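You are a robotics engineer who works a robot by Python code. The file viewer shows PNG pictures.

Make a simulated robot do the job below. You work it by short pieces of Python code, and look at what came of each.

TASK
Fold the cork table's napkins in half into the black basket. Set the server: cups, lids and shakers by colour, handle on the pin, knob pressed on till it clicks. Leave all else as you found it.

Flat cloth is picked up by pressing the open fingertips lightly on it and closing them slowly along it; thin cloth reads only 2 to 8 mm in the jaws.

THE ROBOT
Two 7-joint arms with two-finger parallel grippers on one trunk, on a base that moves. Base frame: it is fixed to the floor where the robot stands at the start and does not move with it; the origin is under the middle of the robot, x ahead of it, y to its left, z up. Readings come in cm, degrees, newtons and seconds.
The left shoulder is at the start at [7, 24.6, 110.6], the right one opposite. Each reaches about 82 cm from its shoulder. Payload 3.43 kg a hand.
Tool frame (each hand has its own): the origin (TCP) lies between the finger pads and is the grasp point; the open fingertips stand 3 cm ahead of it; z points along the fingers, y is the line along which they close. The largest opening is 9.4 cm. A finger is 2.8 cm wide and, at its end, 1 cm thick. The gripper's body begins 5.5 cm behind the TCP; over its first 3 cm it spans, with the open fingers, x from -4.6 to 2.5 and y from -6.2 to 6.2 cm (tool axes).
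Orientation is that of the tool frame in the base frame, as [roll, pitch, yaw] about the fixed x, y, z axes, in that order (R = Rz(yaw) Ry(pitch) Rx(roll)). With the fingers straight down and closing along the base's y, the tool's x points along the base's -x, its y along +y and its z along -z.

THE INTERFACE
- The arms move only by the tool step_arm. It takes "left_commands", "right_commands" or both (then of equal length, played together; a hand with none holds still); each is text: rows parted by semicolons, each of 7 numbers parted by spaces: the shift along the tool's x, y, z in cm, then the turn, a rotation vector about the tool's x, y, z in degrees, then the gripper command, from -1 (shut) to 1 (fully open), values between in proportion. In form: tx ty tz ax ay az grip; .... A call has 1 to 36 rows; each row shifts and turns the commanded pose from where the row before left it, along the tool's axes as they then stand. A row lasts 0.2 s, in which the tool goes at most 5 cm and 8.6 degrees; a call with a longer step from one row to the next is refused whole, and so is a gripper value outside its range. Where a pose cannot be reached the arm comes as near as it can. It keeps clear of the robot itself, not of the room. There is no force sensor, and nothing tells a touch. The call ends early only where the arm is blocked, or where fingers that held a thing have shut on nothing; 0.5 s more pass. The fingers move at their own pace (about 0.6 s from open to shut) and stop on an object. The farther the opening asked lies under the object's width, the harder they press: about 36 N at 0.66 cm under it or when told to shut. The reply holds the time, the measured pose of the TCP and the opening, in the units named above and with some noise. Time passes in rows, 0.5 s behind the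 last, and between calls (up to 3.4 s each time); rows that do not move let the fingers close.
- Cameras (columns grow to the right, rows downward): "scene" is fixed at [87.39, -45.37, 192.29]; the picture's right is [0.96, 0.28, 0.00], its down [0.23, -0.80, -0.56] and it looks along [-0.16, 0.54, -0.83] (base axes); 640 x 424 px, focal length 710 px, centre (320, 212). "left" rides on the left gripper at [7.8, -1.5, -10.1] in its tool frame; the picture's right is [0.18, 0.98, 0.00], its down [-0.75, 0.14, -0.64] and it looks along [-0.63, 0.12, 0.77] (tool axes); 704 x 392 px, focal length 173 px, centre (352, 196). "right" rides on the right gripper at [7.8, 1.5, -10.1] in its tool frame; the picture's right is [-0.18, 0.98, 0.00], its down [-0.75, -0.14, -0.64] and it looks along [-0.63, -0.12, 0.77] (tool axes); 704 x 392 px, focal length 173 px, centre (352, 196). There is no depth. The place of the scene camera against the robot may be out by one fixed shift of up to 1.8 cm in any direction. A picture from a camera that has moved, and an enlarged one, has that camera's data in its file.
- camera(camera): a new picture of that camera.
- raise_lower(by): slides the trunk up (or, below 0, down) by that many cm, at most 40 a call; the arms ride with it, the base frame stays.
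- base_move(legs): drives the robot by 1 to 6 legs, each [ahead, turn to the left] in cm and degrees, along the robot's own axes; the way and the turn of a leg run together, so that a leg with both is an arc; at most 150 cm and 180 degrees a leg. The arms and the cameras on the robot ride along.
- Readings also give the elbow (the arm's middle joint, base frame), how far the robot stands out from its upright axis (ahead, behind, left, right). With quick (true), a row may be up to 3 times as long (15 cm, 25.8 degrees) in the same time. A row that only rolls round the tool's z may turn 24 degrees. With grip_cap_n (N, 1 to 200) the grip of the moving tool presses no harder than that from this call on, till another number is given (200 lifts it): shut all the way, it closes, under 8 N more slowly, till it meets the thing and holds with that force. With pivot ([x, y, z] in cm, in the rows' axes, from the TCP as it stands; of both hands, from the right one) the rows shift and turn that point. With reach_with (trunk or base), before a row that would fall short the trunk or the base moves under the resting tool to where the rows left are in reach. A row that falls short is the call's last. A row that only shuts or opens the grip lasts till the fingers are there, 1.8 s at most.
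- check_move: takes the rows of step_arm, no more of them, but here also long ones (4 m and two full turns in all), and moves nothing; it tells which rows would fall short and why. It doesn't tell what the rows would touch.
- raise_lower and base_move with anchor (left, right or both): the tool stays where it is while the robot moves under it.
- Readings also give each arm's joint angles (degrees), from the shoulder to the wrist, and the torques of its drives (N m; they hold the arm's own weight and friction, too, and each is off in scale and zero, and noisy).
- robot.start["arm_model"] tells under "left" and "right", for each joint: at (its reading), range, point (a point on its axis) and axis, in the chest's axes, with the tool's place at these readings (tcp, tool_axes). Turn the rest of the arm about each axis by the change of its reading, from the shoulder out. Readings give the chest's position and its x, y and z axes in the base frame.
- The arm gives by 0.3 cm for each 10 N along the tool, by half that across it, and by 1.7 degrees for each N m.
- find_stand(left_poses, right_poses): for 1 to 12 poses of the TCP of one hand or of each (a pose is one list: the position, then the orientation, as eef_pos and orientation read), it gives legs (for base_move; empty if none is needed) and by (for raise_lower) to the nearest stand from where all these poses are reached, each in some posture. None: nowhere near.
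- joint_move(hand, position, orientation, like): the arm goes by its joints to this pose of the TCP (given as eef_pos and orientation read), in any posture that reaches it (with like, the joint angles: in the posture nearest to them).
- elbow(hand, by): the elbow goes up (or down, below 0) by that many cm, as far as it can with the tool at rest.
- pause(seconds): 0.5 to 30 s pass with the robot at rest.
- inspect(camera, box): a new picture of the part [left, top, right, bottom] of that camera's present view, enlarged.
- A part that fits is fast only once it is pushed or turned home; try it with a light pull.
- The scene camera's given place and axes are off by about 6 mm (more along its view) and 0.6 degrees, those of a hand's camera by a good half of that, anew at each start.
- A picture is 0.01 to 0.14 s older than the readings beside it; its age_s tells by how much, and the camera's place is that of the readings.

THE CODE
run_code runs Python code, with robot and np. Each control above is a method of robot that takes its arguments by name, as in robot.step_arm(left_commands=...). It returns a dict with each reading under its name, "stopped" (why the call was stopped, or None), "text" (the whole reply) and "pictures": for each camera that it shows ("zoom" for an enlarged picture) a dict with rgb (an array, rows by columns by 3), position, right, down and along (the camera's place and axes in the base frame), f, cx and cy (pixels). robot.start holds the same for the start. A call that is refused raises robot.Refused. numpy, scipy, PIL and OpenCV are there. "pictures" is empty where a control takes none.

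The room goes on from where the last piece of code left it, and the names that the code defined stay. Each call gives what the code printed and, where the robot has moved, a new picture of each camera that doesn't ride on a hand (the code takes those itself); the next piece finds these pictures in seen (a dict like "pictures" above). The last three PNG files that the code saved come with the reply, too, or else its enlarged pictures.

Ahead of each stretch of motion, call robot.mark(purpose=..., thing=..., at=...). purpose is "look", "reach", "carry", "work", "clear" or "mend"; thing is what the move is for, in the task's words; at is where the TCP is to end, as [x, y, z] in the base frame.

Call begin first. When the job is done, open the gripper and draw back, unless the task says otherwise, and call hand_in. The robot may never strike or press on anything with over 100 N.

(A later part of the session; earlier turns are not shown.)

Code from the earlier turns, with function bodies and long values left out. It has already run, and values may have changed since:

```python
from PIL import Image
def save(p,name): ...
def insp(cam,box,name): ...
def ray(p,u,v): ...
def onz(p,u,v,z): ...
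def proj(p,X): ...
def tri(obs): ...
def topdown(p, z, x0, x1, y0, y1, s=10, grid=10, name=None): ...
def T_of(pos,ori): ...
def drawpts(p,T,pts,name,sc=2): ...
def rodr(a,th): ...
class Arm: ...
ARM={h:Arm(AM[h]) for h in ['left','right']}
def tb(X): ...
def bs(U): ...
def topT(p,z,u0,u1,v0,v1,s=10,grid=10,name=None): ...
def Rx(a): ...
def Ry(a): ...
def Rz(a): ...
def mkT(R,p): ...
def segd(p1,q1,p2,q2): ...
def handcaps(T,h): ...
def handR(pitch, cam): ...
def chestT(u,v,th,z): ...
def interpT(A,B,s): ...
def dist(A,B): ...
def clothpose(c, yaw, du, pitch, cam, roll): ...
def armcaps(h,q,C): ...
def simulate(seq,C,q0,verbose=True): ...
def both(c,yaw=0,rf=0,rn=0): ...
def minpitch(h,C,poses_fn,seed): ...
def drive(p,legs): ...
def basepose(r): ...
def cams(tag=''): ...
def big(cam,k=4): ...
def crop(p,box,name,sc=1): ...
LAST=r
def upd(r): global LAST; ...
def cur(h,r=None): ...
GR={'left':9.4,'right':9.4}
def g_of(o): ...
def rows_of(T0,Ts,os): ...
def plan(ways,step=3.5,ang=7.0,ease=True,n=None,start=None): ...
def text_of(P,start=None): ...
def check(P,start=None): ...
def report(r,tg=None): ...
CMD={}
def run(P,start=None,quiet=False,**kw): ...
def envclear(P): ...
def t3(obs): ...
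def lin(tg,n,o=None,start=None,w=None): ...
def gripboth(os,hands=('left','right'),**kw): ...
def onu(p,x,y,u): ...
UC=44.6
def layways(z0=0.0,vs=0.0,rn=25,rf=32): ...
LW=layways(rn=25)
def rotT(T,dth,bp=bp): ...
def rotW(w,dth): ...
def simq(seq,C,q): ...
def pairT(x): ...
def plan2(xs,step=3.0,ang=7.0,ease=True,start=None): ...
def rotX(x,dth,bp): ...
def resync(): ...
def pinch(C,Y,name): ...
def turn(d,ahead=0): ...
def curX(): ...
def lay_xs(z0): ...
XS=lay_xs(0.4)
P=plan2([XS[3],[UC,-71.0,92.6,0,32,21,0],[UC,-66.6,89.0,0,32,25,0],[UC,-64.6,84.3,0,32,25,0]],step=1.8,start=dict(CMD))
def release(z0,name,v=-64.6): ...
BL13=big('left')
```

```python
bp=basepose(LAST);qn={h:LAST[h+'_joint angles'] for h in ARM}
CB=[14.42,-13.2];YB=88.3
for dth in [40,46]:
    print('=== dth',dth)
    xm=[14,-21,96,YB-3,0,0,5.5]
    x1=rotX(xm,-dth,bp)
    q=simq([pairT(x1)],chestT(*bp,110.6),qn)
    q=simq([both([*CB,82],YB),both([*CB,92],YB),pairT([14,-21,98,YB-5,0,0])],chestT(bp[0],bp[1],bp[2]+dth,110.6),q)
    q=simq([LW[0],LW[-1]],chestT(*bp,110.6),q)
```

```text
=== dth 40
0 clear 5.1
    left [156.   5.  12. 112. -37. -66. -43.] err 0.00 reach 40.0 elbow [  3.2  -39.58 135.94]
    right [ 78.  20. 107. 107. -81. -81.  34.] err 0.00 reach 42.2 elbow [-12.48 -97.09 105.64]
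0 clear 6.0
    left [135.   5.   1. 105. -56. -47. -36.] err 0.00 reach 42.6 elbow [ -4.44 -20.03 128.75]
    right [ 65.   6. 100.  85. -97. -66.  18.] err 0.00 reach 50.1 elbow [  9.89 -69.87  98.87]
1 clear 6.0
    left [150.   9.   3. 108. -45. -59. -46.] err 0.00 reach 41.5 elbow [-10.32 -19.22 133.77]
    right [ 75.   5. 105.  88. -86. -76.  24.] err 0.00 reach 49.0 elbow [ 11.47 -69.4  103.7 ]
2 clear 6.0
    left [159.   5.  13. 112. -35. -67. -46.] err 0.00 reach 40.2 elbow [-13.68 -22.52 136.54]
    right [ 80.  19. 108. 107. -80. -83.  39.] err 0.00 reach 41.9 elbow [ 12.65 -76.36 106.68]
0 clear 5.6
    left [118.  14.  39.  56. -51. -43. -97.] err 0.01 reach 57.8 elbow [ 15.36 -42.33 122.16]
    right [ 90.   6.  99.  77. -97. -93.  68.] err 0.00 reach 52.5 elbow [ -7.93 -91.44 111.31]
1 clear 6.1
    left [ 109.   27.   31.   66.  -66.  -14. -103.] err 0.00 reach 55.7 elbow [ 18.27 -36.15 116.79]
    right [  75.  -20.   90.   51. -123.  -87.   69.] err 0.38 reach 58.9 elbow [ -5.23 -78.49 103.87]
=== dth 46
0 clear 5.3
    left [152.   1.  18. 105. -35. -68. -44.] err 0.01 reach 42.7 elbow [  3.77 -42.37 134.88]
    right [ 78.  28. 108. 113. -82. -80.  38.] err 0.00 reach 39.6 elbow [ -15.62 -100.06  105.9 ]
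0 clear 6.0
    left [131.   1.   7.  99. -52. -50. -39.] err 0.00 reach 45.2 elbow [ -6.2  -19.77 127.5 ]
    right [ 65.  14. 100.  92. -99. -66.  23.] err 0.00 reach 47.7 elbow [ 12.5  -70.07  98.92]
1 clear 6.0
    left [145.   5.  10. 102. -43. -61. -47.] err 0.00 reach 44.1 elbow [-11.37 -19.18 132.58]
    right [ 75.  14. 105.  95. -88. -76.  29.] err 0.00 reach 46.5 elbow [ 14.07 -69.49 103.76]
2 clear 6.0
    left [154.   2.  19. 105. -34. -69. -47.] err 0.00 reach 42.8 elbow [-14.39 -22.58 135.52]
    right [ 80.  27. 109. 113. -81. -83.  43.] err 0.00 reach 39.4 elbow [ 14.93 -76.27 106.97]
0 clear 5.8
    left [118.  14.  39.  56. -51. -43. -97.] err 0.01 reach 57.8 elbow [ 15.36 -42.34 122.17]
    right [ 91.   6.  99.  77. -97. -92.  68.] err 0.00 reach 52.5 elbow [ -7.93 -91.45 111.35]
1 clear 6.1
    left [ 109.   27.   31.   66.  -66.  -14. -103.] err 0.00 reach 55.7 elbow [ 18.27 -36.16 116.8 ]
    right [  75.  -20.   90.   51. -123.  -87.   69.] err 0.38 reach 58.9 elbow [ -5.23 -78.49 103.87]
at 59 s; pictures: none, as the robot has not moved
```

```python
dth=41
x1=rotX([14,-20,95,YB-2,0,0,5.5],-dth,bp);print(x1)
P=plan2([[UC-5,-64.5,95,0,10,5,4],x1],step=3.5,ang=7,start=dict(CMD))
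print(envclear(P));print(robot.check_move(**text_of(P,dict(CMD)))['text'])
robot.mark(purpose='reach',thing='blue napkin',at=list(map(float,both([*CB,82],YB)['left'][:3,3])))
r=run(P,start=dict(CMD))
assert not r['stopped']
BL14=big('left')
topT(BL14,82.8,20,65,-85,-45,s=20,grid=5,name='a.png');
turn(dth+0.6)
BL15=big('left');BR15=big('right')
topT(BL15,82.0,-5,62,-45,8,s=16,grid=5,name='b.png');topT(BR15,82.0,-5,45,-40,8,s=20,grid=5,name='c.png');
```

```text
[np.float64(25.115468025910967), np.float64(-55.53105713380301), 95, 45.3, 0, 0, 5.5]
{'left pin': 10.2, 'left handle': 28.6, 'left z': 100.3, 'right pin': 21.2, 'right handle': 36.5, 'right z': 99.5, 'hands': 6.0}
every row is in reach
t 61.8 stopped: None chest z 110.88 base [-27.96 -52.63 -28.4 ]
left tcp(table) [ 29.69 -50.86  98.25] open 5.47 q [154.0, 3.4, 11.8, 110.5, -37.5, -63.7, -43.0] tq [12.76, 0.2, 1.37, -6.45, -0.36, -0.41, 0.0] err [-0.01  0.03 -0.02] 0.27deg
right tcp(table) [ 16.94 -63.78  98.26] open 5.4 q [77.5, 20.0, 105.8, 105.6, -82.7, -78.7, 32.3] tq [17.45, -1.78, 7.23, 1.65, -0.22, 0.41, -0.18] err [0.02 0.03 0.03] 0.10deg
t 64.5 stopped: None chest z 110.88 base [-28.02 -52.22  14.7 ]
left tcp(table) [ 13.05 -11.88  98.22] open 5.47 q [153.9, 3.0, 11.8, 110.5, -37.4, -63.9, -42.9] tq [12.85, -0.55, 1.0, -6.59, -0.38, -0.35, 0.0]
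right tcp(table) [ 12.61 -30.01  98.24] open 5.4 q [77.7, 20.0, 105.7, 105.5, -82.5, -78.6, 32.2] tq [18.07, -2.55, 7.77, 1.5, -0.13, 0.25, -0.13]
at 65 s; pictures: scene, a.png, b.png, c.png
```

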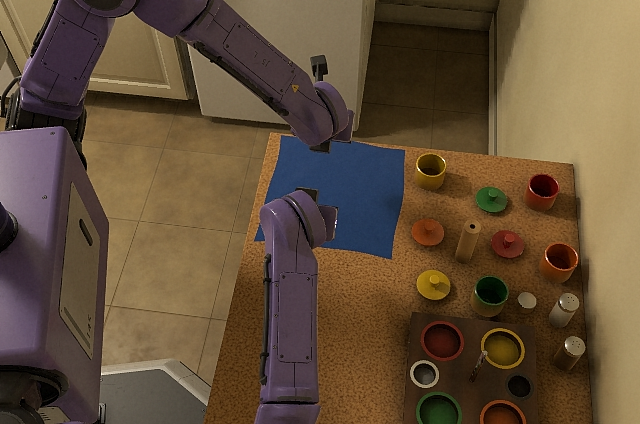

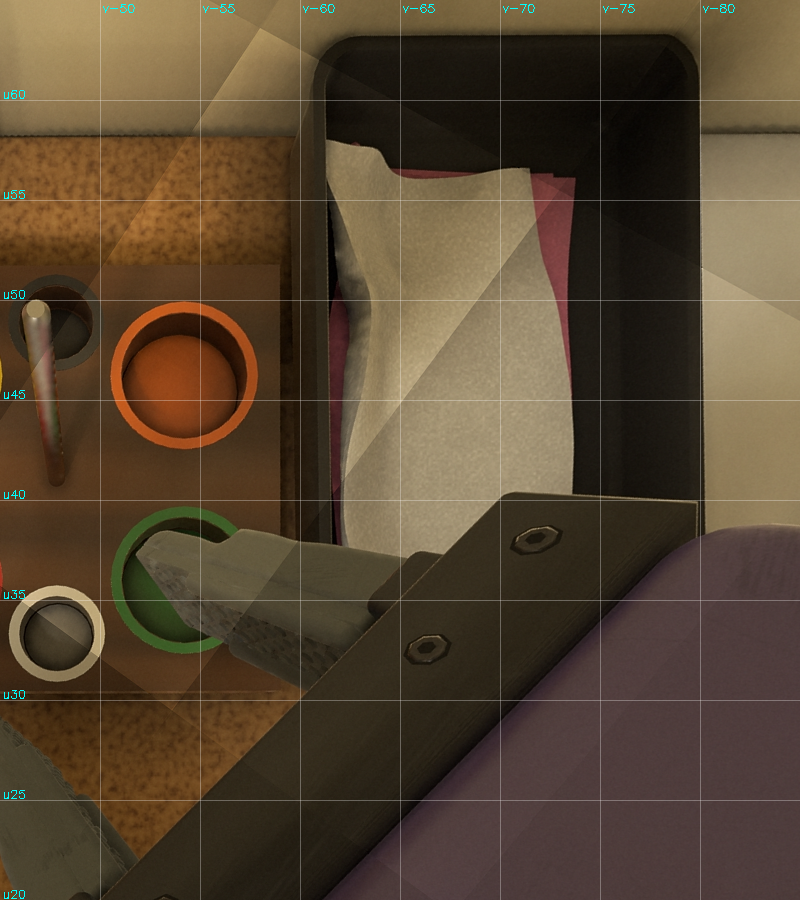

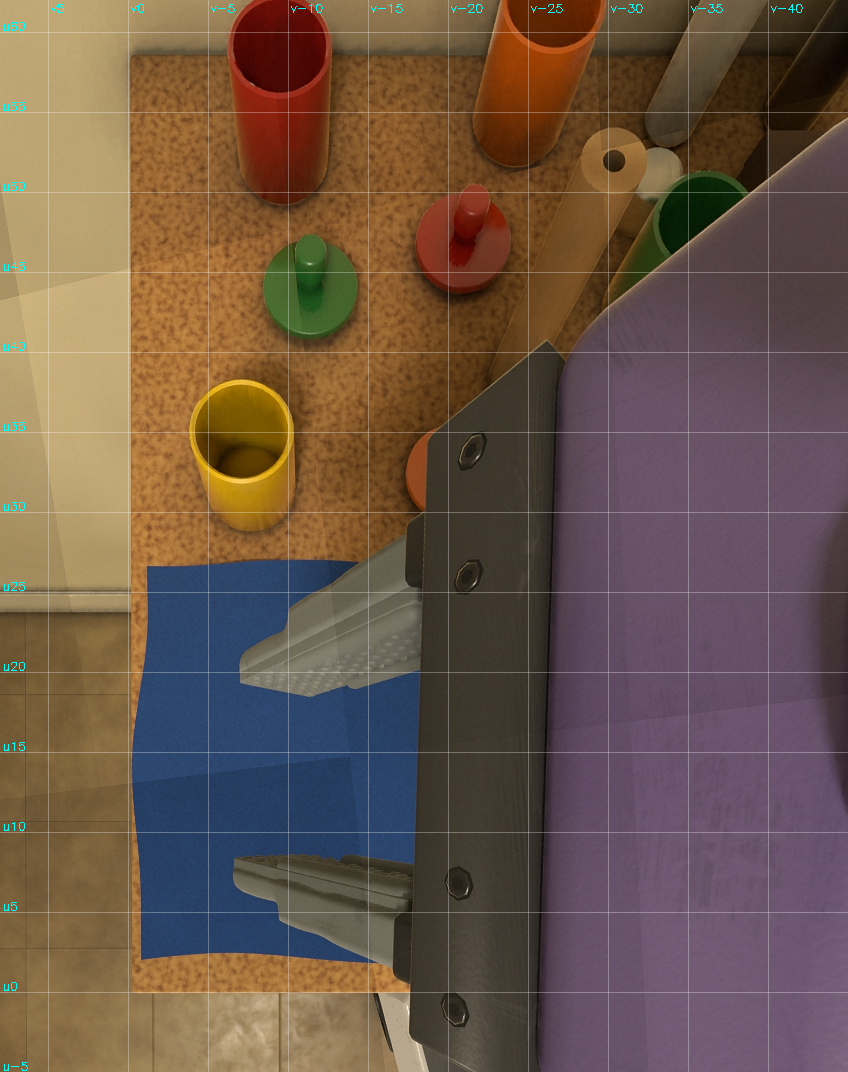

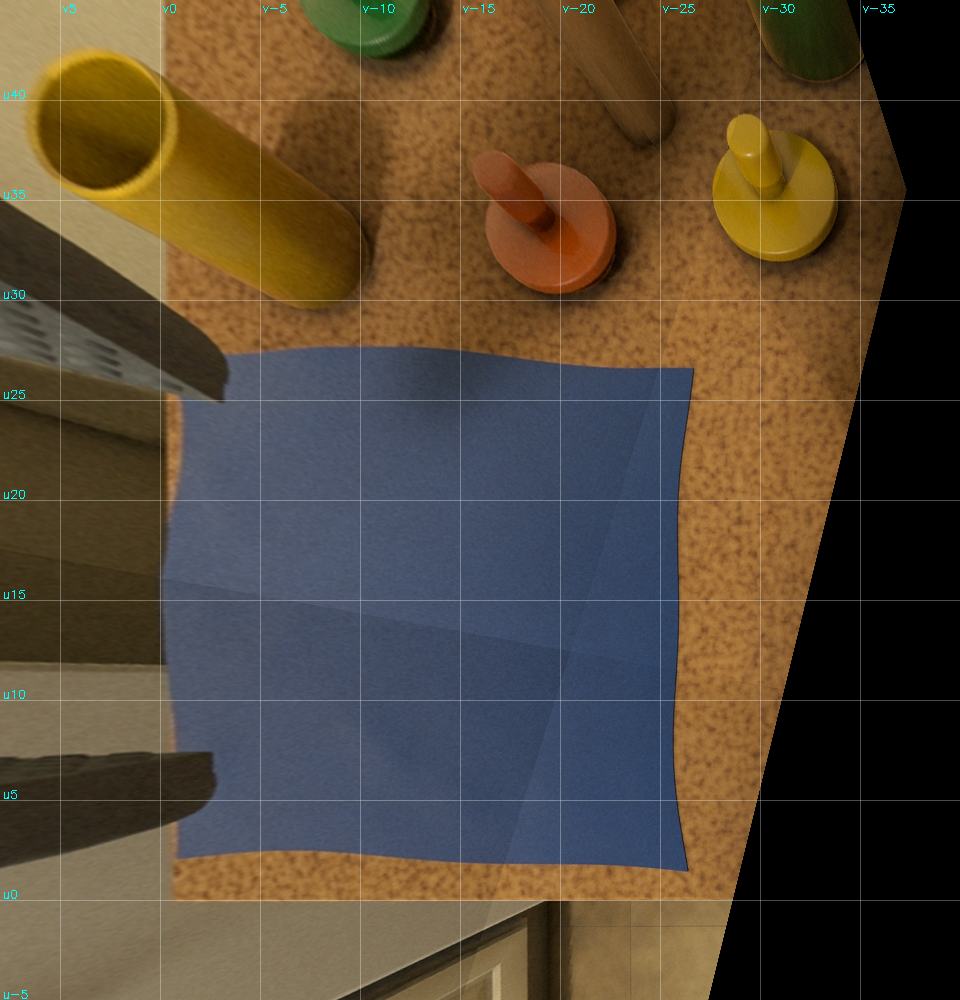

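```python
CB=[14.45,-13.1];YB=88.2
tg=both([*CB,81.82],YB)
robot.mark(purpose='reach',thing='blue napkin',at=list(map(float,tg['left'][:3,3])))
x0=curX()
P1=plan2([x0,[*CB,85.5,YB,0,0,4.7],[*CB,83.6,YB,0,0,4.7]],step=2.6,start=dict(CMD))
P1={h:P1[h][:-1] for h in P1}
GR0=dict(GR);GR.update(left=4.7,right=4.7)
P2=lin(tg,3,o=4.7,start={h:P1[h][-1][0] for h in P1},w=[1.0,0.6,0.3]);GR.update(GR0)
P={h:P1[h]+P2[h] for h in P1}
print(envclear(P));print(robot.check_move(**text_of(P,dict(CMD)))['text'])
r=run(P,start=dict(CMD))
e=[(cur(h)[2,3]-tg[h][2,3]) for h in ARM];print('give',e)
if min(e)>0.12 and max(e)<0.6:
    robot.mark(purpose='work',thing='blue napkin',at=list(map(float,CMD['left'][:3,3])))
    r=gripboth([4.0,3.3,2.6,1.9,1.2,0])
L16,R16=cams()
```

```text
{'left pin': 35.5, 'left handle': 18.8, 'left z': 87.2, 'right pin': 24.8, 'right handle': 16.4, 'right z': 86.4, 'hands': 5.9}
every row is in reach
t 67.1 stopped: None chest z 110.81 base [-28.02 -52.22  14.7 ]
left tcp(table) [14.71 -6.61 85.36] open 4.61 q [132.5, 1.0, 3.0, 101.8, -52.3, -47.1, -38.7] tq [12.36, -0.82, 0.5, -2.4, 0.27, 0.25, 0.08] err [ 0.06 -0.03  0.27] 0.41deg
right tcp(table) [ 14.1  -24.78  85.31] open 4.7 q [66.2, 10.5, 98.6, 88.9, -97.9, -64.6, 20.5] tq [14.25, -2.83, 4.56, 2.93, 0.39, -0.15, -0.1] err [ 0.02 -0.03  0.26] 0.26deg
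give [np.float64(0.2700172174758393), np.float64(0.2640416737239235)]
t 75.3 stopped: None chest z 110.93 base [-28.02 -52.22  14.7 ]
left tcp(table) [14.7  -6.67 85.37] open 0.2 q [132.4, 2.6, 3.9, 101.8, -53.5, -47.8, -38.4] tq [13.56, -0.48, -0.03, -3.6, -0.05, -0.31, 0.03] err [ 0.05 -0.09  0.28] 0.32deg
right tcp(table) [ 14.04 -24.83  85.31] open 0.22 q [66.3, 10.7, 98.2, 89.2, -98.2, -64.0, 20.7] tq [15.81, -3.68, 5.59, 2.89, 0.26, -0.02, -0.15] err [-0.04 -0.09  0.26] 0.44deg
at 75 s; pictures: scene, left.png, right.png
```

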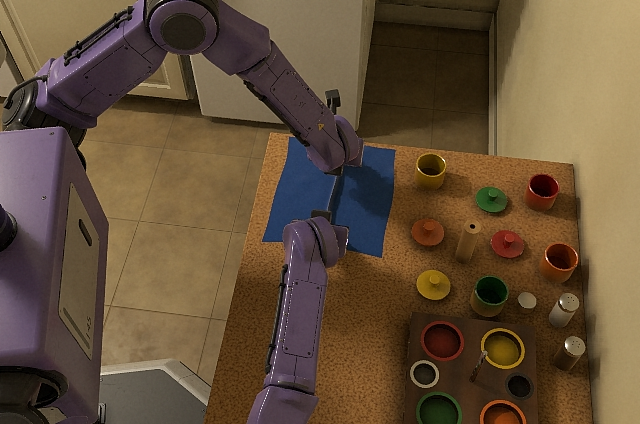

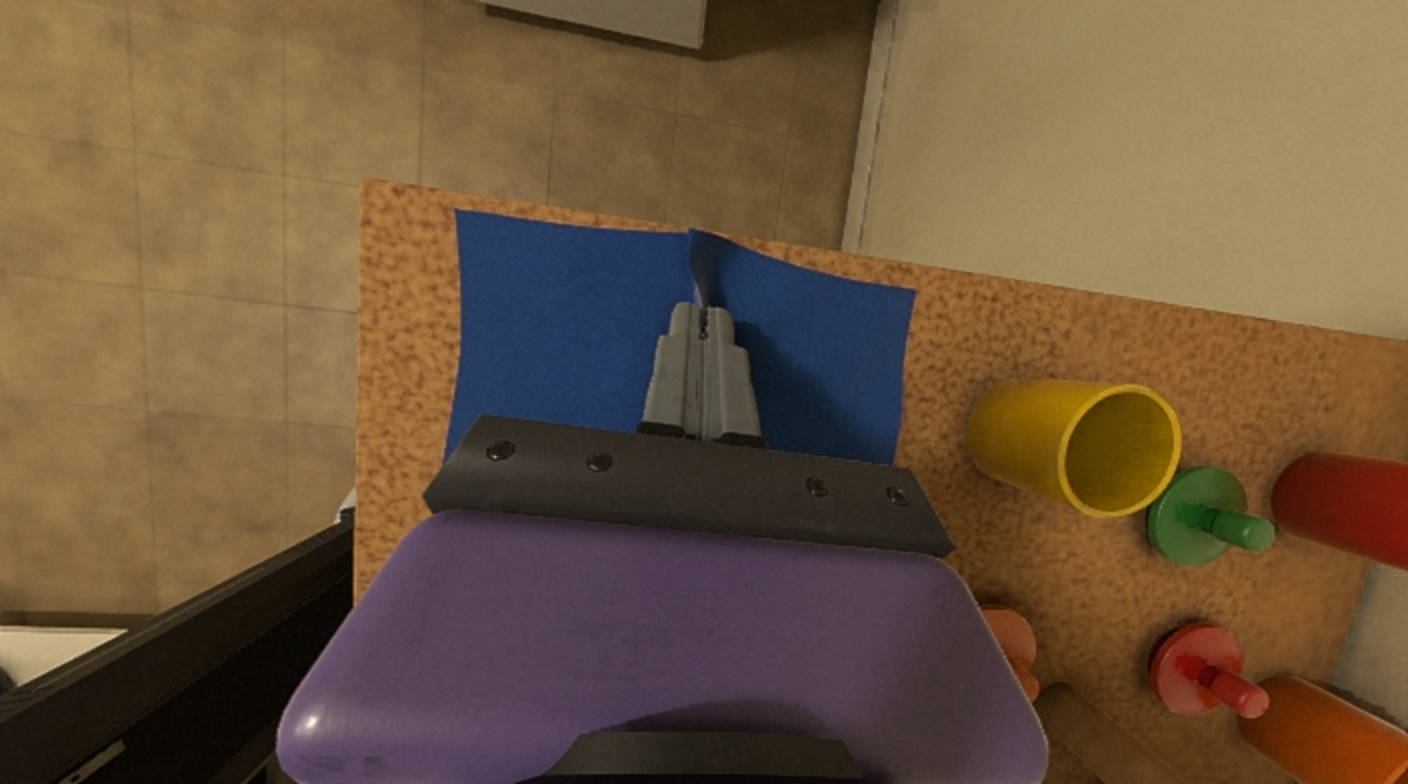

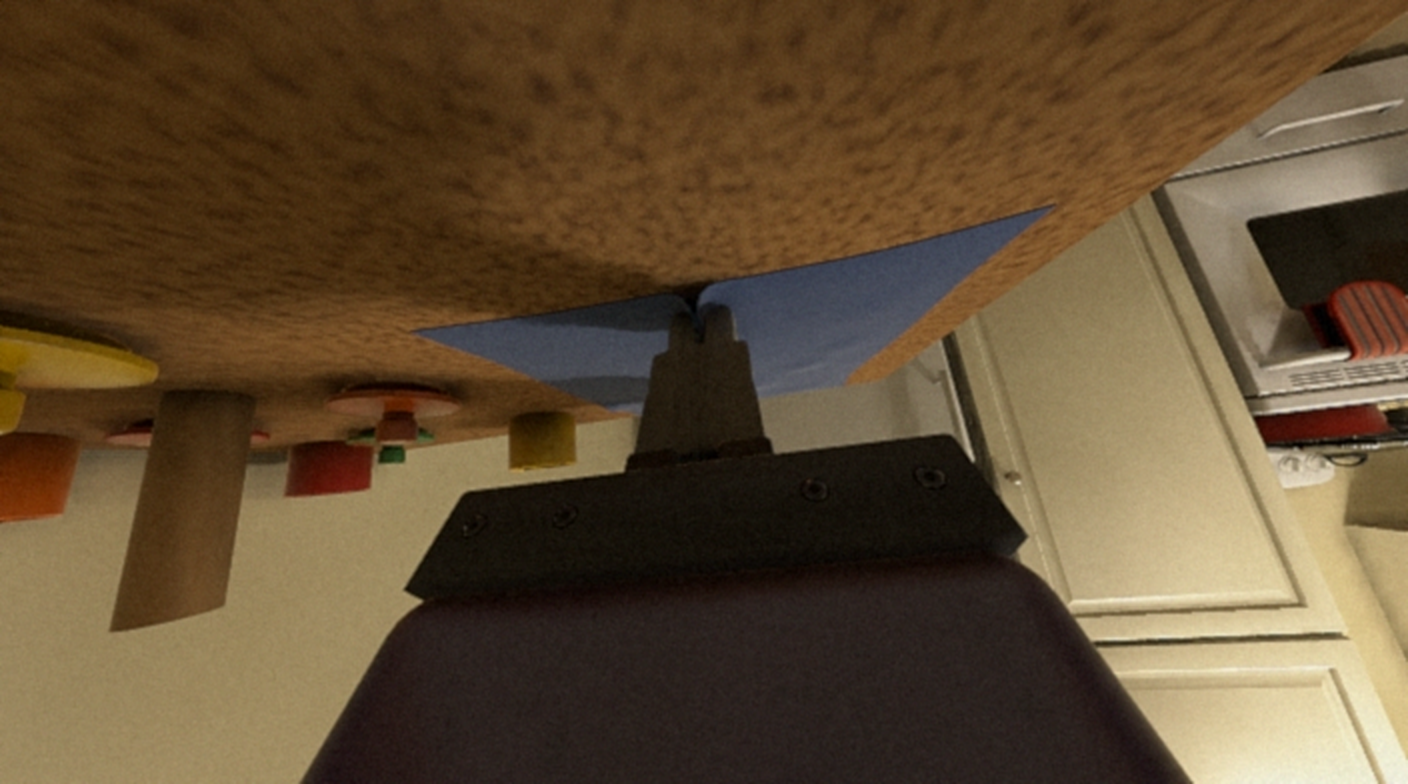

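```python
BL16=big('left');BR16=big('right')
xe=[13,-21,98.3,YB-6,0,0,0]
robot.mark(purpose='work',thing='blue napkin',at=list(map(float,pairT(xe)['left'][:3,3])))
P=plan2([[*CB,81.82,YB,0,0,0],[*CB,91,YB,0,0,0],[14.2,-15,96,YB-1,0,0,0],xe],step=2.2,start=dict(CMD))
print(robot.check_move(**text_of(P,dict(CMD)))['text'])
r=run(P,start=dict(CMD))
L17,R17=cams()
if not r['stopped'] and r['left_opening']>0.1 and r['right_opening']>0.1:
    robot.mark(purpose='carry',thing='blue napkin',at=list(map(float,LW[-1]['left'][:3,3])))
    turn(-40.8)
    x0=curX();print(np.round(x0,1))
    XS=[[31,-68,99,14,10,5,0],[UC-3,-74.4,99,1,25,12,0],[UC,-76.0,96.8,0,30,15,0],[UC,-75.8,94.0,0,32,18,0],[UC,-71.5,93.0,0,32,21,0],[UC,-67.6,89.6,0,32,25,0],[UC,-65.6,84.9,0,32,25,0]]
    Pall=plan2([x0]+XS+[[UC-1.2,-64.5,87.4,0,31,23,0]],step=3,start=dict(CMD))
    print(envclear(Pall));check(Pall,dict(CMD))
```

```text
every row is in reach
t 78.3 stopped: None chest z 110.63 base [-28.02 -52.22  14.7 ]
left tcp(table) [ 13.88 -14.53 101.57] open 0.2 q [158.8, 3.3, 15.8, 110.7, -34.8, -66.8, -47.8] tq [12.37, 0.65, 1.46, -6.8, -0.36, -0.47, -0.02] err [-0.01  0.    0.  ] 0.20deg
right tcp(table) [ 11.43 -32.59 101.54] open 0.22 q [82.4, 24.2, 106.6, 113.1, -80.9, -81.9, 44.5] tq [17.55, -1.9, 7.64, 0.75, -0.08, 0.16, -0.17] err [ 0.01 -0.05  0.01] 0.22deg
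t 81.4 stopped: None chest z 110.63 base [-28.13 -52.61 -24.8 ]
left tcp(table) [ 28.41 -50.42 101.59] open 0.2 q [158.8, 3.3, 15.8, 110.8, -34.7, -66.8, -47.9] tq [12.05, -0.13, 1.09, -7.12, -0.47, -0.35, 0.08]
right tcp(table) [ 14.98 -62.69 101.52] open 0.22 q [82.5, 24.2, 106.5, 113.0, -80.9, -81.8, 44.4] tq [17.59, -1.99, 7.43, 0.71, -0.21, 0.23, -0.19]
[ 23.6 -54.8  98.3  42.4   0.    0.    0. ]
{'left pin': 5.0, 'left handle': 26.1, 'left z': 88.4, 'right pin': 13.5, 'right handle': 30.0, 'right z': 88.3, 'hands': 6.1}
21 rows
every row is in reach
at 82 s; pictures: scene, left.png, right.png
```

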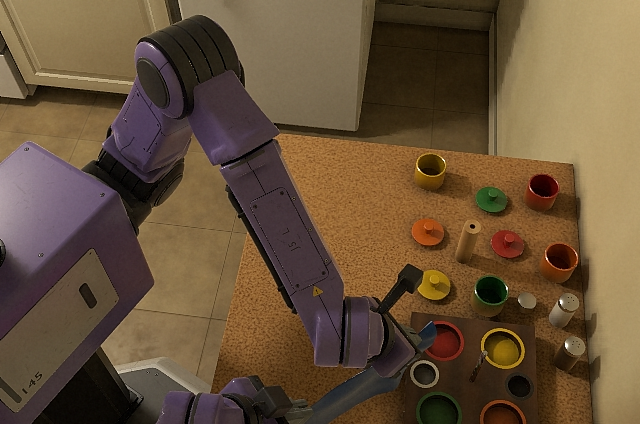

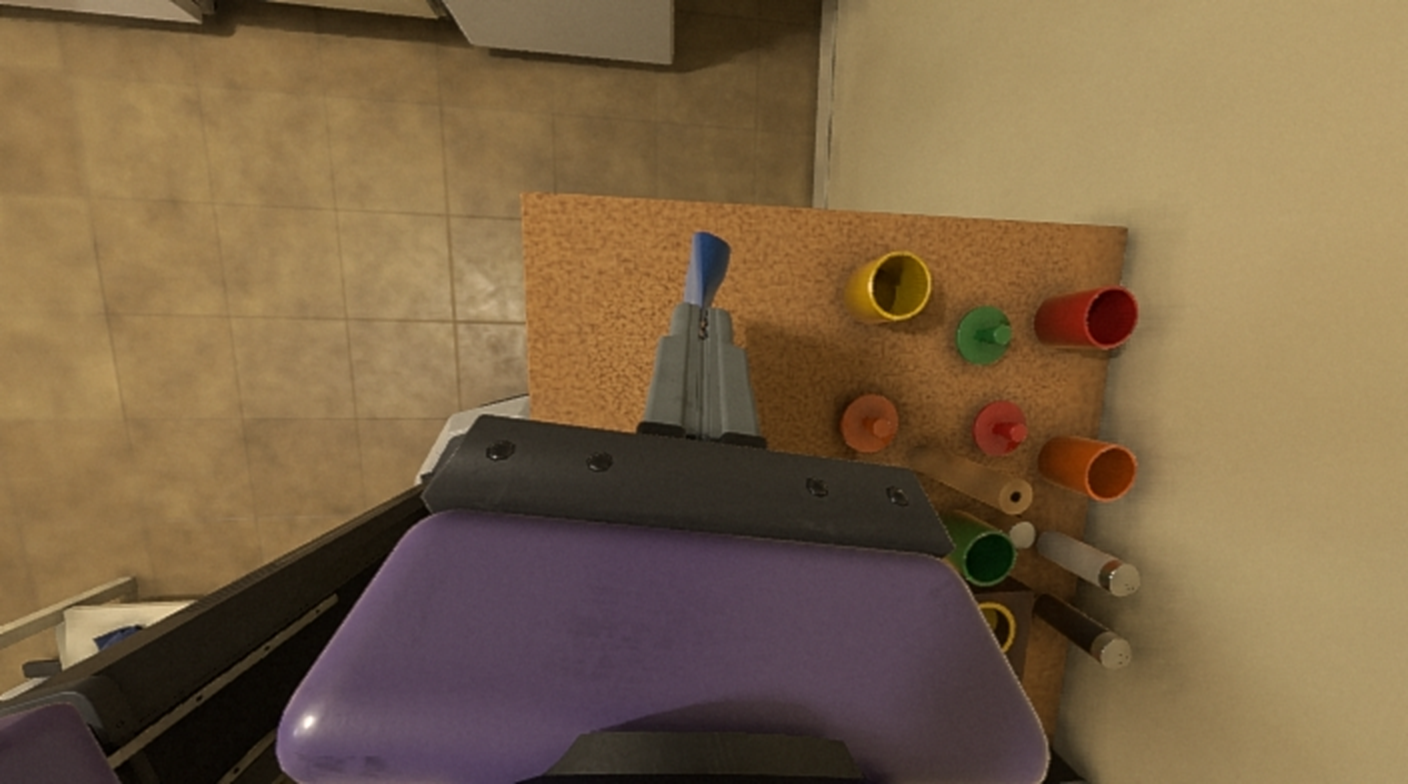

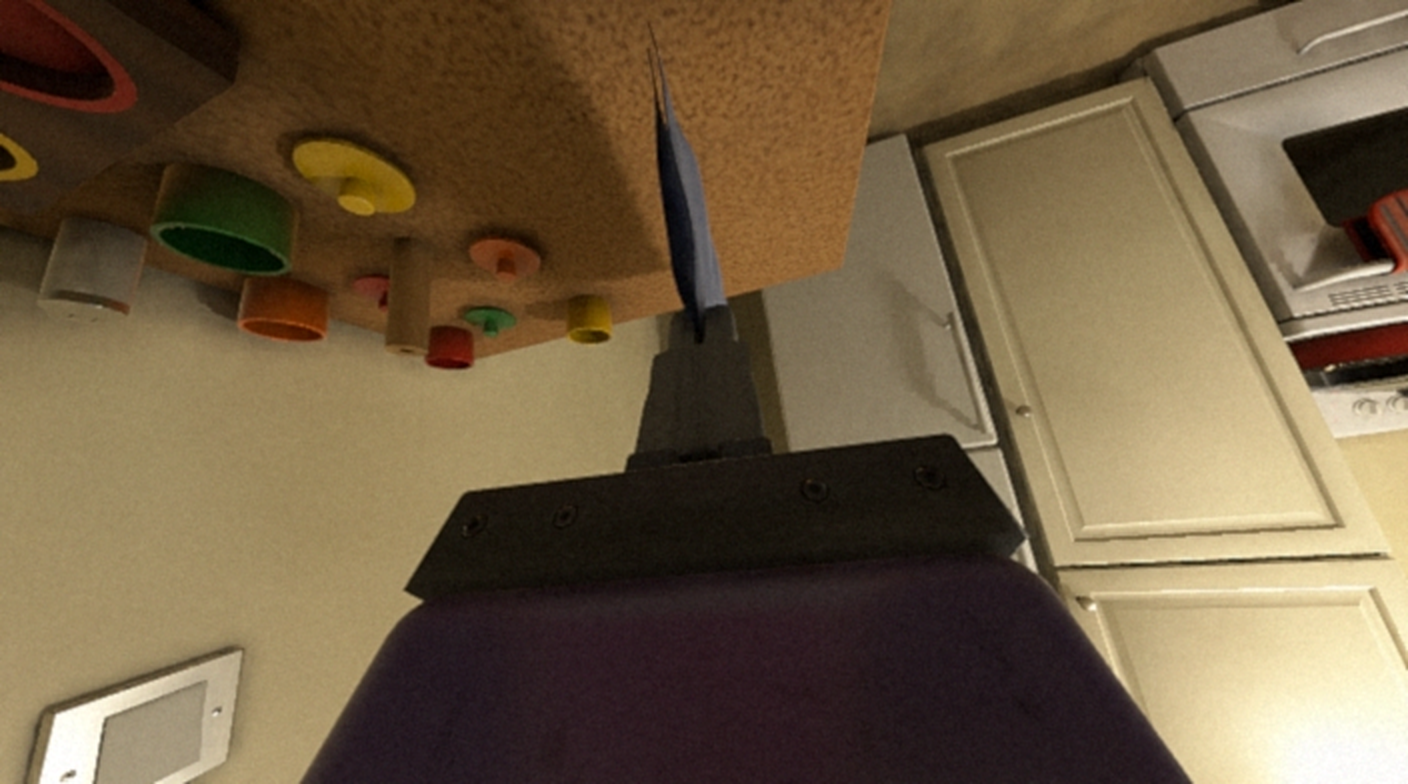

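```python
BL18=big('left')
P=plan2([x0]+XS[:4],step=2.6,ang=6,start=dict(CMD))
r=run(P,start=dict(CMD))
L19,R19=cams()
```

```text
t 86.3 stopped: None chest z 110.53 base [-28.13 -52.61 -24.8 ]
left tcp(table) [ 51.13 -73.96  96.7 ] open 0.2 q [103.9, 7.6, 45.0, 37.9, -46.0, -37.6, -109.8] tq [22.73, 0.15, 3.55, -6.15, -0.2, 0.7, 0.08] err [ 0.01  0.1  -0.07] 0.10deg
right tcp(table) [ 32.94 -74.82  97.08] open 0.22 q [89.9, 5.6, 91.4, 72.3, -103.0, -87.6, 66.3] tq [21.7, -1.85, 6.4, 0.87, -0.76, -0.16, -0.14] err [-0.01 -0.01  0.01] 0.25deg
at 87 s; pictures: scene, left.png, right.png
```

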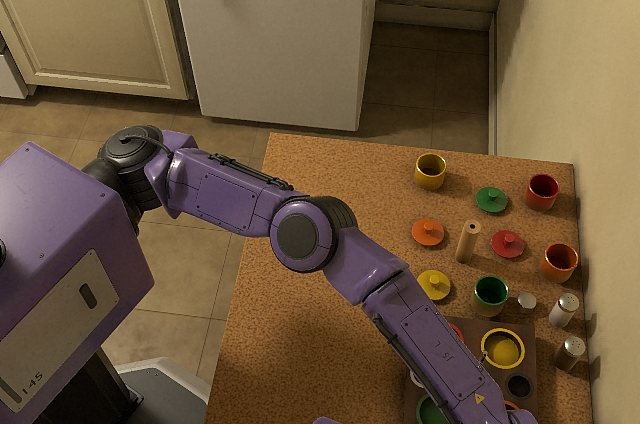

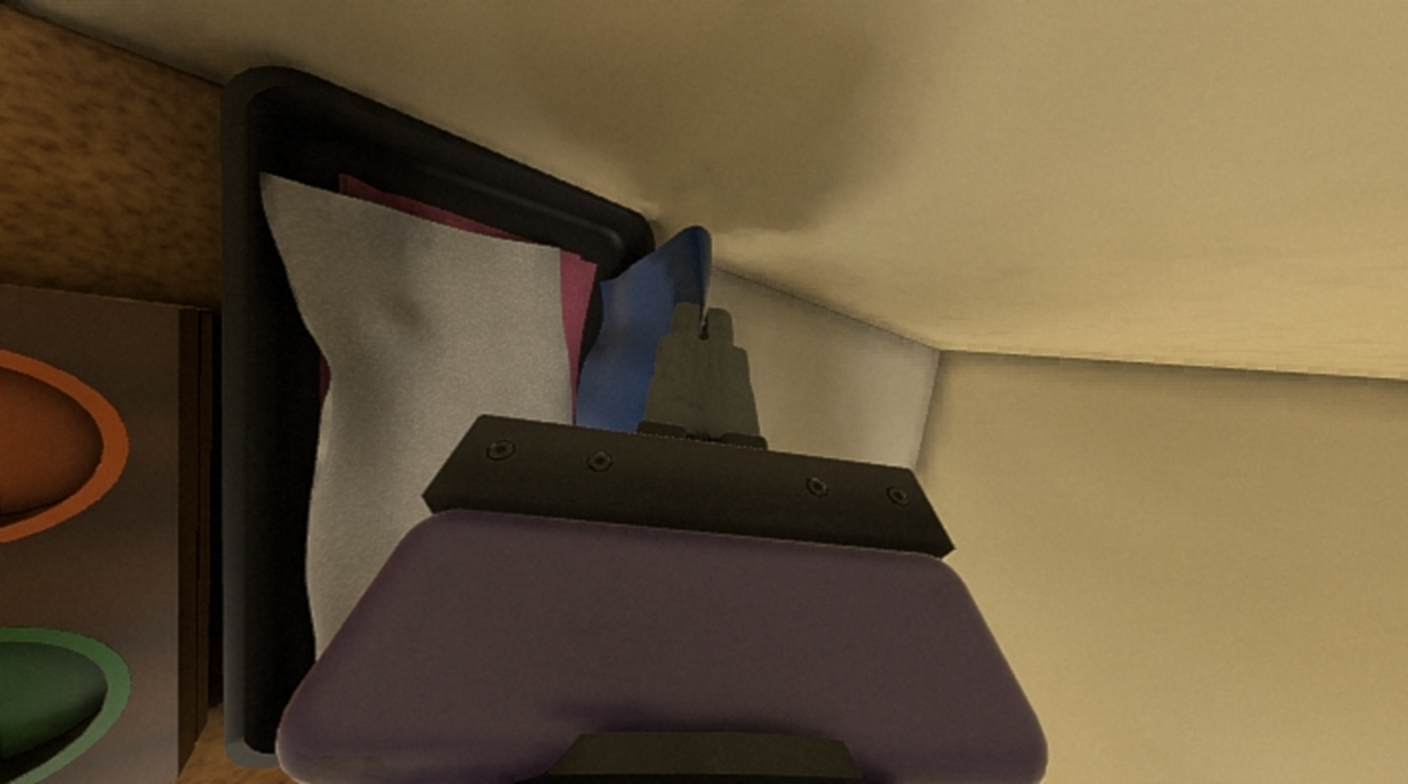

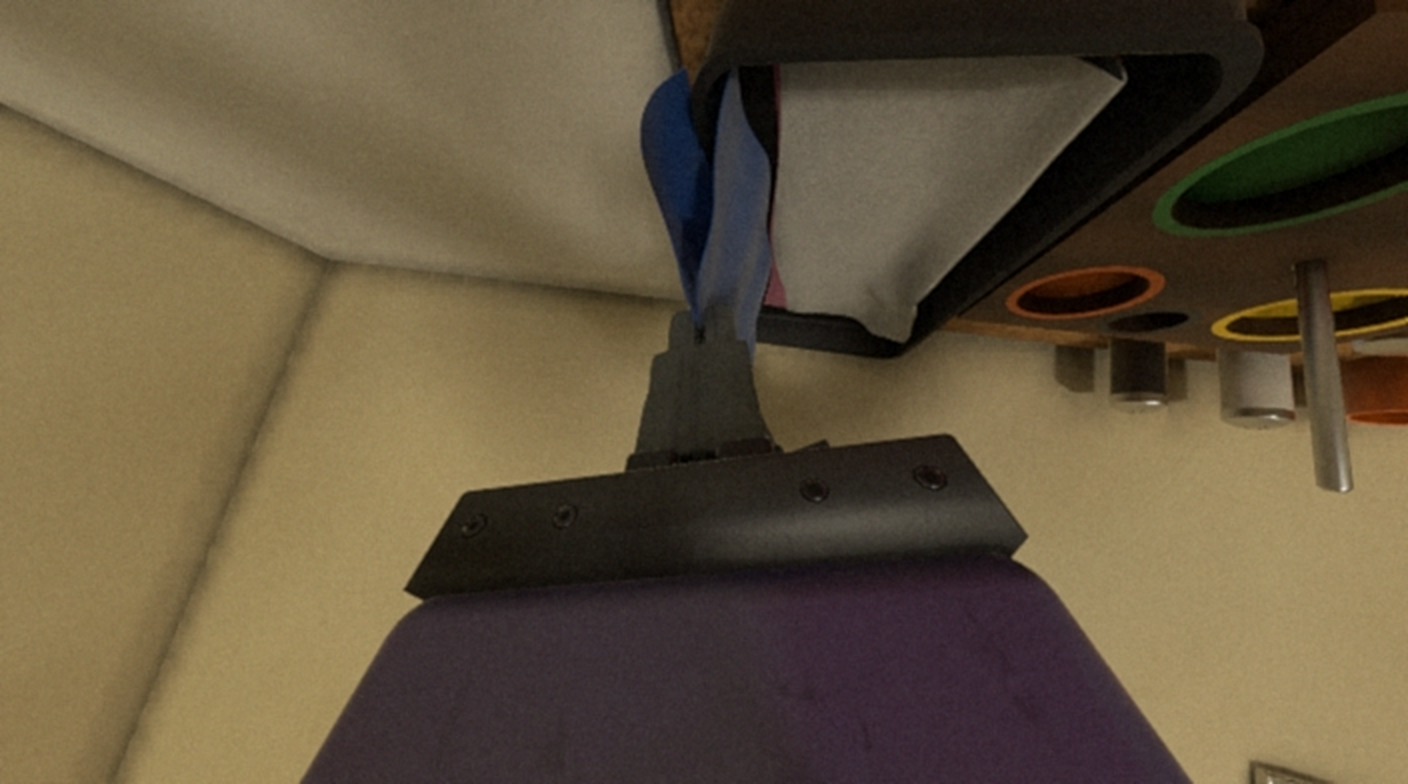

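```python
P=plan2([XS[3],[UC,-71.0,93.6,0,32,21,0],[UC,-66.8,90.0,0,32,25,0],[UC,-65.4,84.9,0,32,25,0]],step=1.8,start=dict(CMD))
print(robot.check_move(**text_of(P,dict(CMD)))['text'])
r=run(P,start=dict(CMD))
L20,R20=cams()
```

```text
every row is in reach
t 90.2 stopped: None chest z 110.85 base [-28.13 -52.61 -24.8 ]
left tcp(table) [ 51.14 -63.62  87.69] open 0.2 q [106.4, 21.8, 34.1, 60.2, -57.2, -16.9, -109.5] tq [20.6, -1.9, 4.64, -5.51, -0.07, 0.52, 0.04] err [0.02 0.04 0.02] 0.19deg
right tcp(table) [ 32.94 -64.03  87.8 ] open 0.22 q [82.2, -15.3, 82.1, 56.2, -112.4, -87.4, 74.3] tq [18.87, -3.17, 5.63, 0.98, -0.83, -0.28, -0.12] err [-0.01  0.01 -0.02] 0.26deg
at 90 s; pictures: scene, left.png, right.png
```

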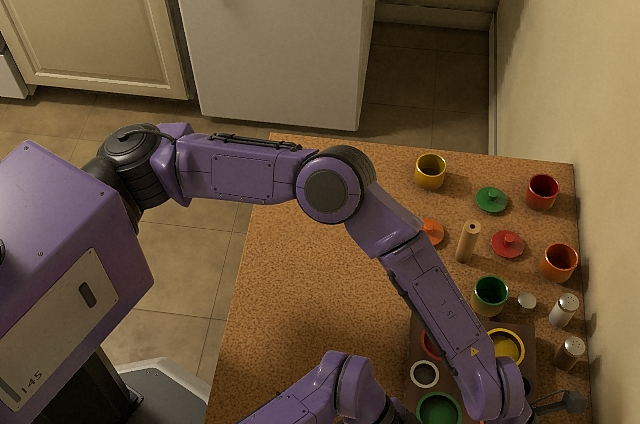

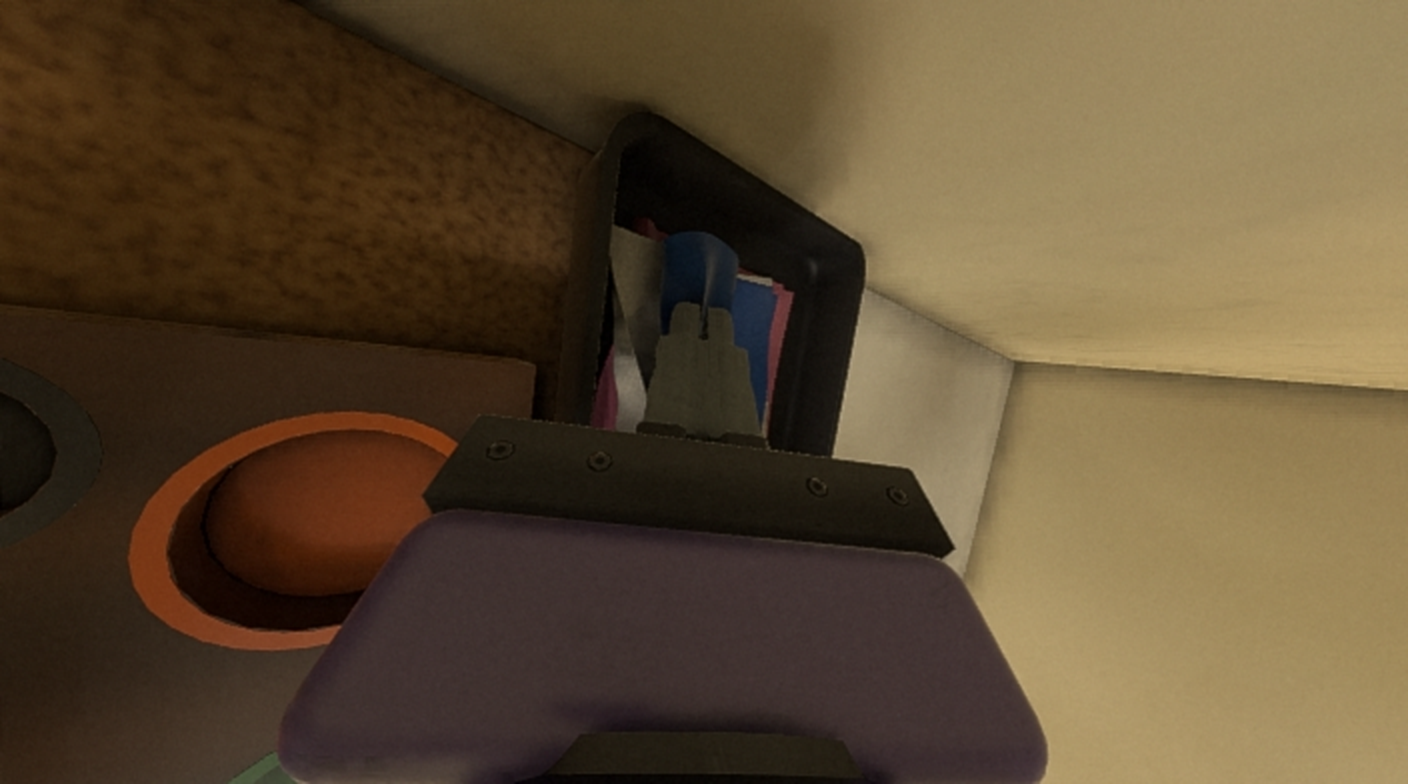

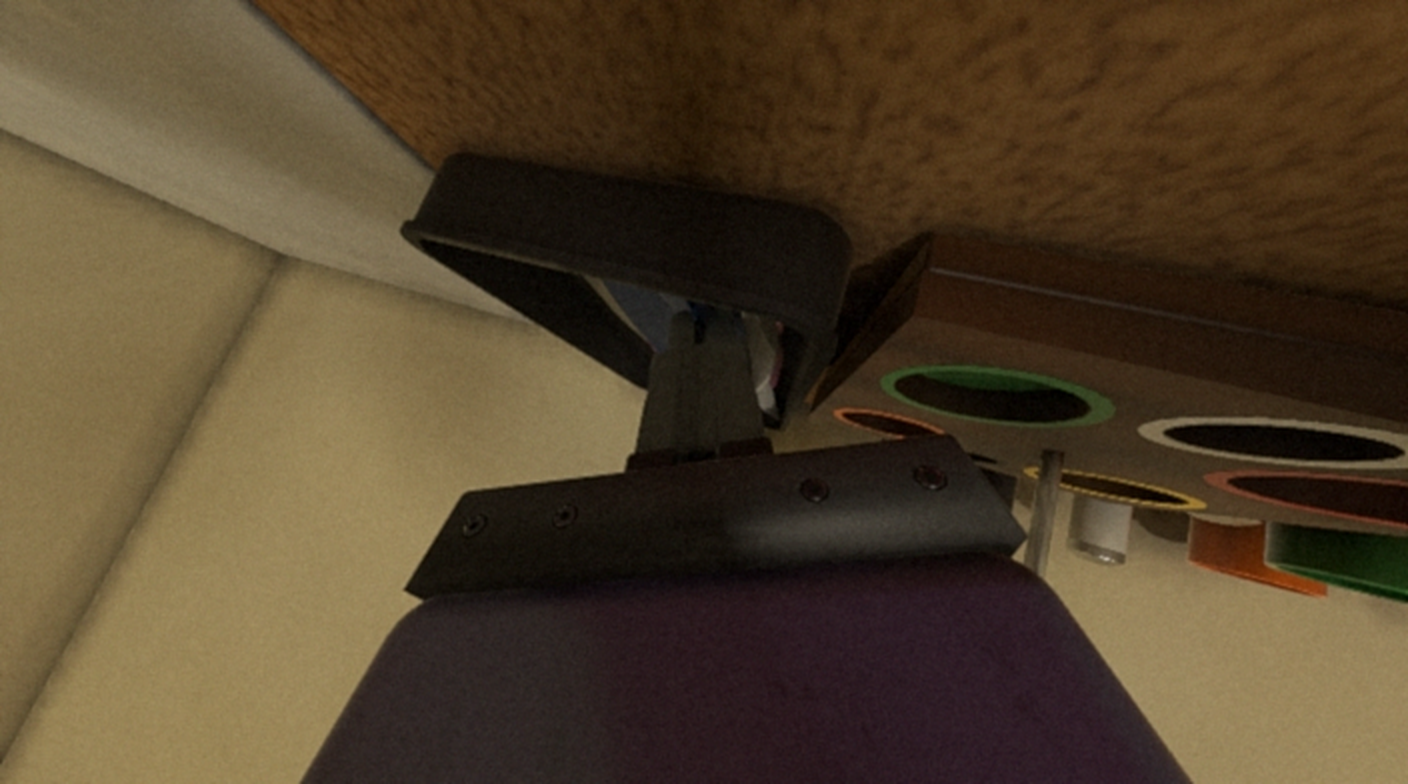

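```python
z1=insp('left',[290,90,440,230],'a.png')
z2=insp('right',[270,110,430,200],'b.png')
def brighten(n,g=0.55):
    im=np.asarray(Image.open(n)).astype(float)
    im=(255*(im/255)**g).astype(np.uint8);Image.fromarray(im).resize((im.shape[1]*2,im.shape[0]*2),Image.LANCZOS).save(n)
brighten('a.png');brighten('b.png')
BL20=big('left')
im=topT(BL20,83.3,35,65,-85,-55,s=25,grid=5,name='c.png');
```

```text
(392, 704, 3) {'position': array([110.55,  -6.1 ,  97.67]), 'right': array([ 0.27, -0.75,  0.61]), 'down': array([-0.96, -0.2 ,  0.17]), 'along': array([-0.  , -0.63, -0.78]), 'f': 485.6, 'cx': 315.6, 'cy': 296.8, 'age_s': 0.051}
(392, 704, 3) {'position': array([ 80.6 , -16.16,  90.02]), 'right': array([ 0.01,  0.95, -0.31]), 'down': array([0.16, 0.31, 0.94]), 'along': array([ 0.99, -0.06, -0.15]), 'f': 755.4, 'cx': 360.7, 'cy': 374.6, 'age_s': 0.054}
at 90 s; pictures: a.png, b.png, c.png
```

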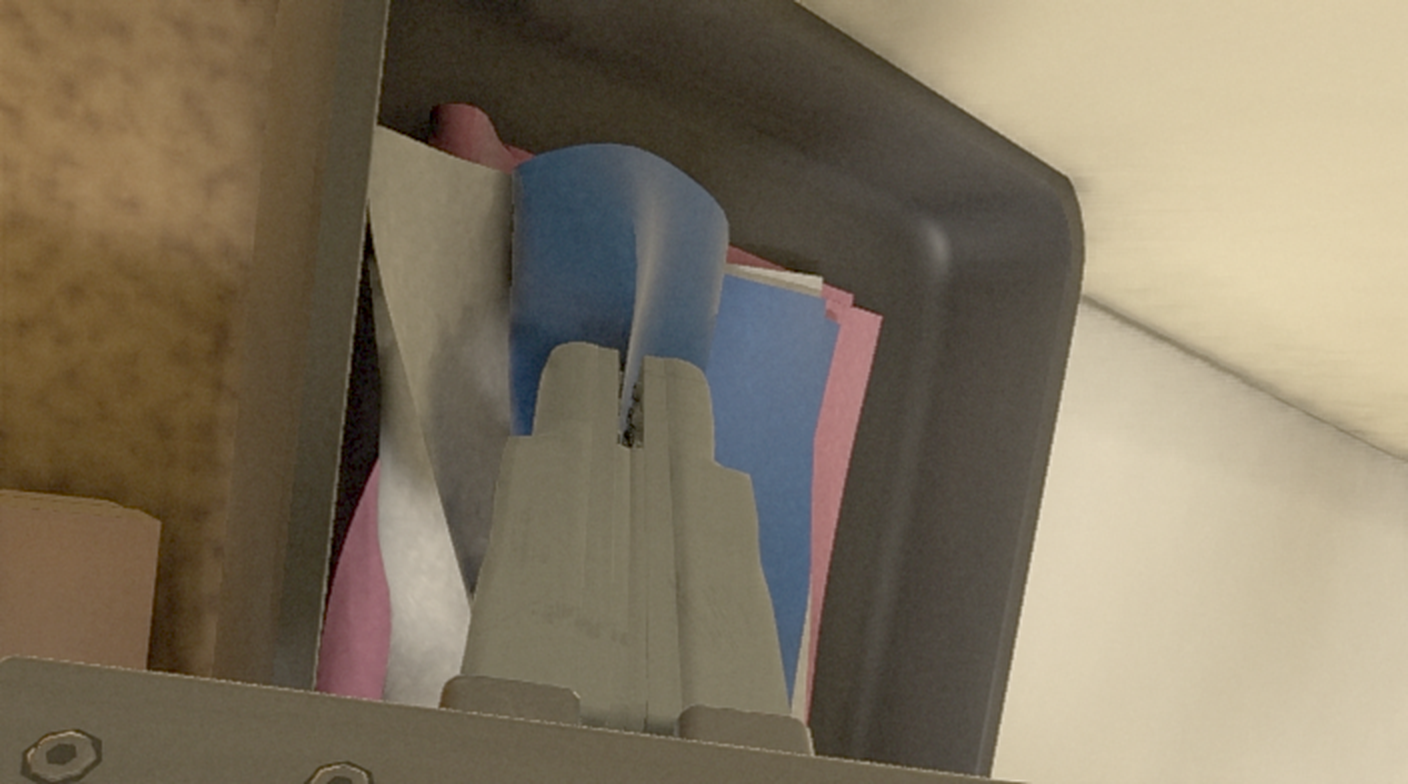

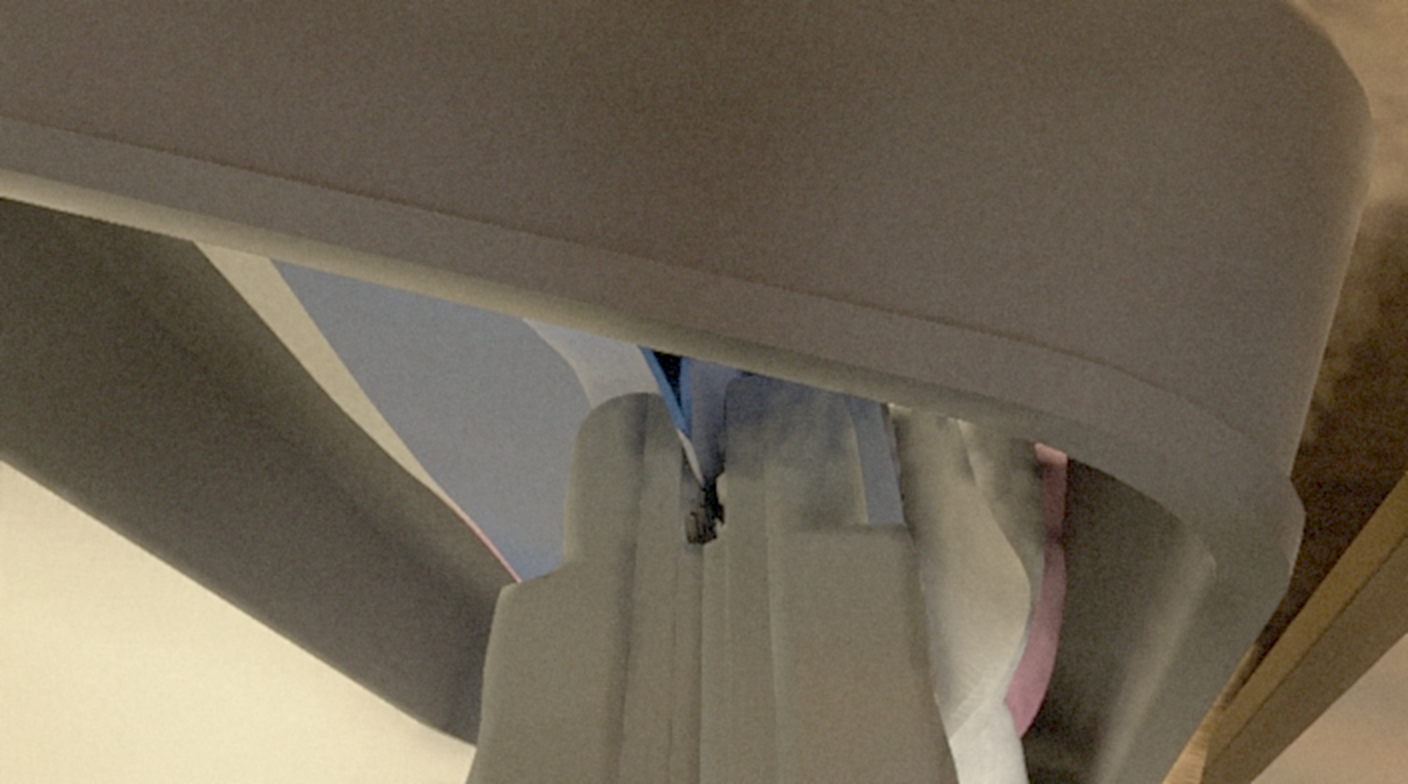

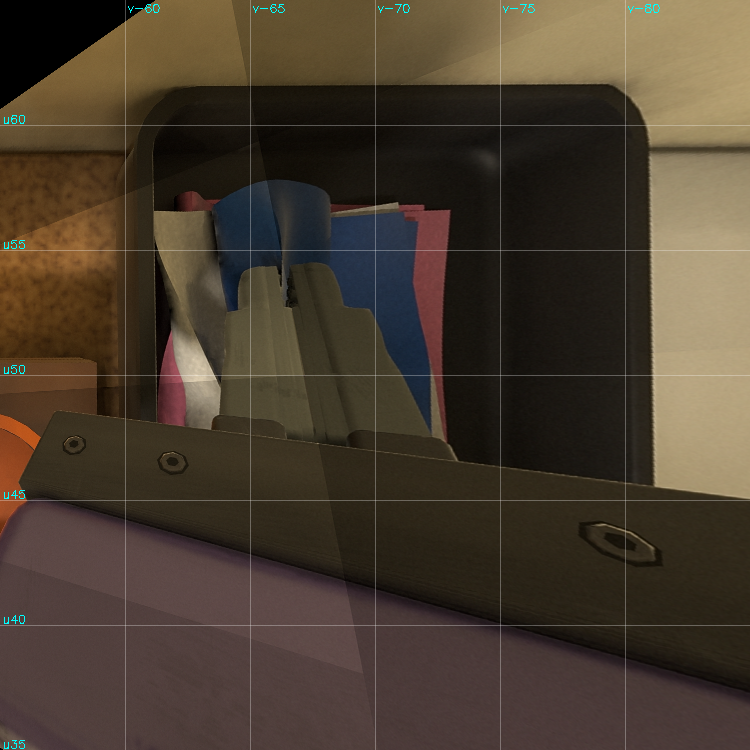

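```python
xe=[UC,-66.0,84.8,0,32,25,0]
robot.mark(purpose='mend',thing='blue napkin',at=list(map(float,pairT(xe)['left'][:3,3])))
xs=[[UC,-65.4,84.9,0,32,25,0],[UC,-68.5,91,0,32,22,0],[UC,-72.5,94.8,0,31,19,0],[UC,-75.0,94.6,0,30,18,0],[UC,-75.3,93.2,0,30,18,0]]
P=plan2(xs,step=2.0,start=dict(CMD))
print(robot.check_move(**text_of(P,dict(CMD)))['text'])
r=run(P,start=dict(CMD))
L21,R21=cams()
```

```text
every row is in reach
t 92.9 stopped: None chest z 110.91 base [-28.13 -52.61 -24.8 ]
left tcp(table) [ 51.09 -73.57  96.06] open 0.2 q [103.5, 7.0, 43.2, 37.6, -45.3, -38.0, -110.1] tq [21.45, -0.87, 3.53, -6.62, -0.15, 0.62, 0.0] err [-0.03  0.09  0.03] 0.13deg
right tcp(table) [ 32.92 -74.34  96.24] open 0.22 q [87.6, 5.0, 92.4, 72.0, -105.3, -87.7, 66.3] tq [20.93, -1.9, 7.0, 0.66, -0.8, -0.14, -0.14] err [-0.03 -0.03 -0.03] 0.07deg
at 94 s; pictures: scene, left.png, right.png
```

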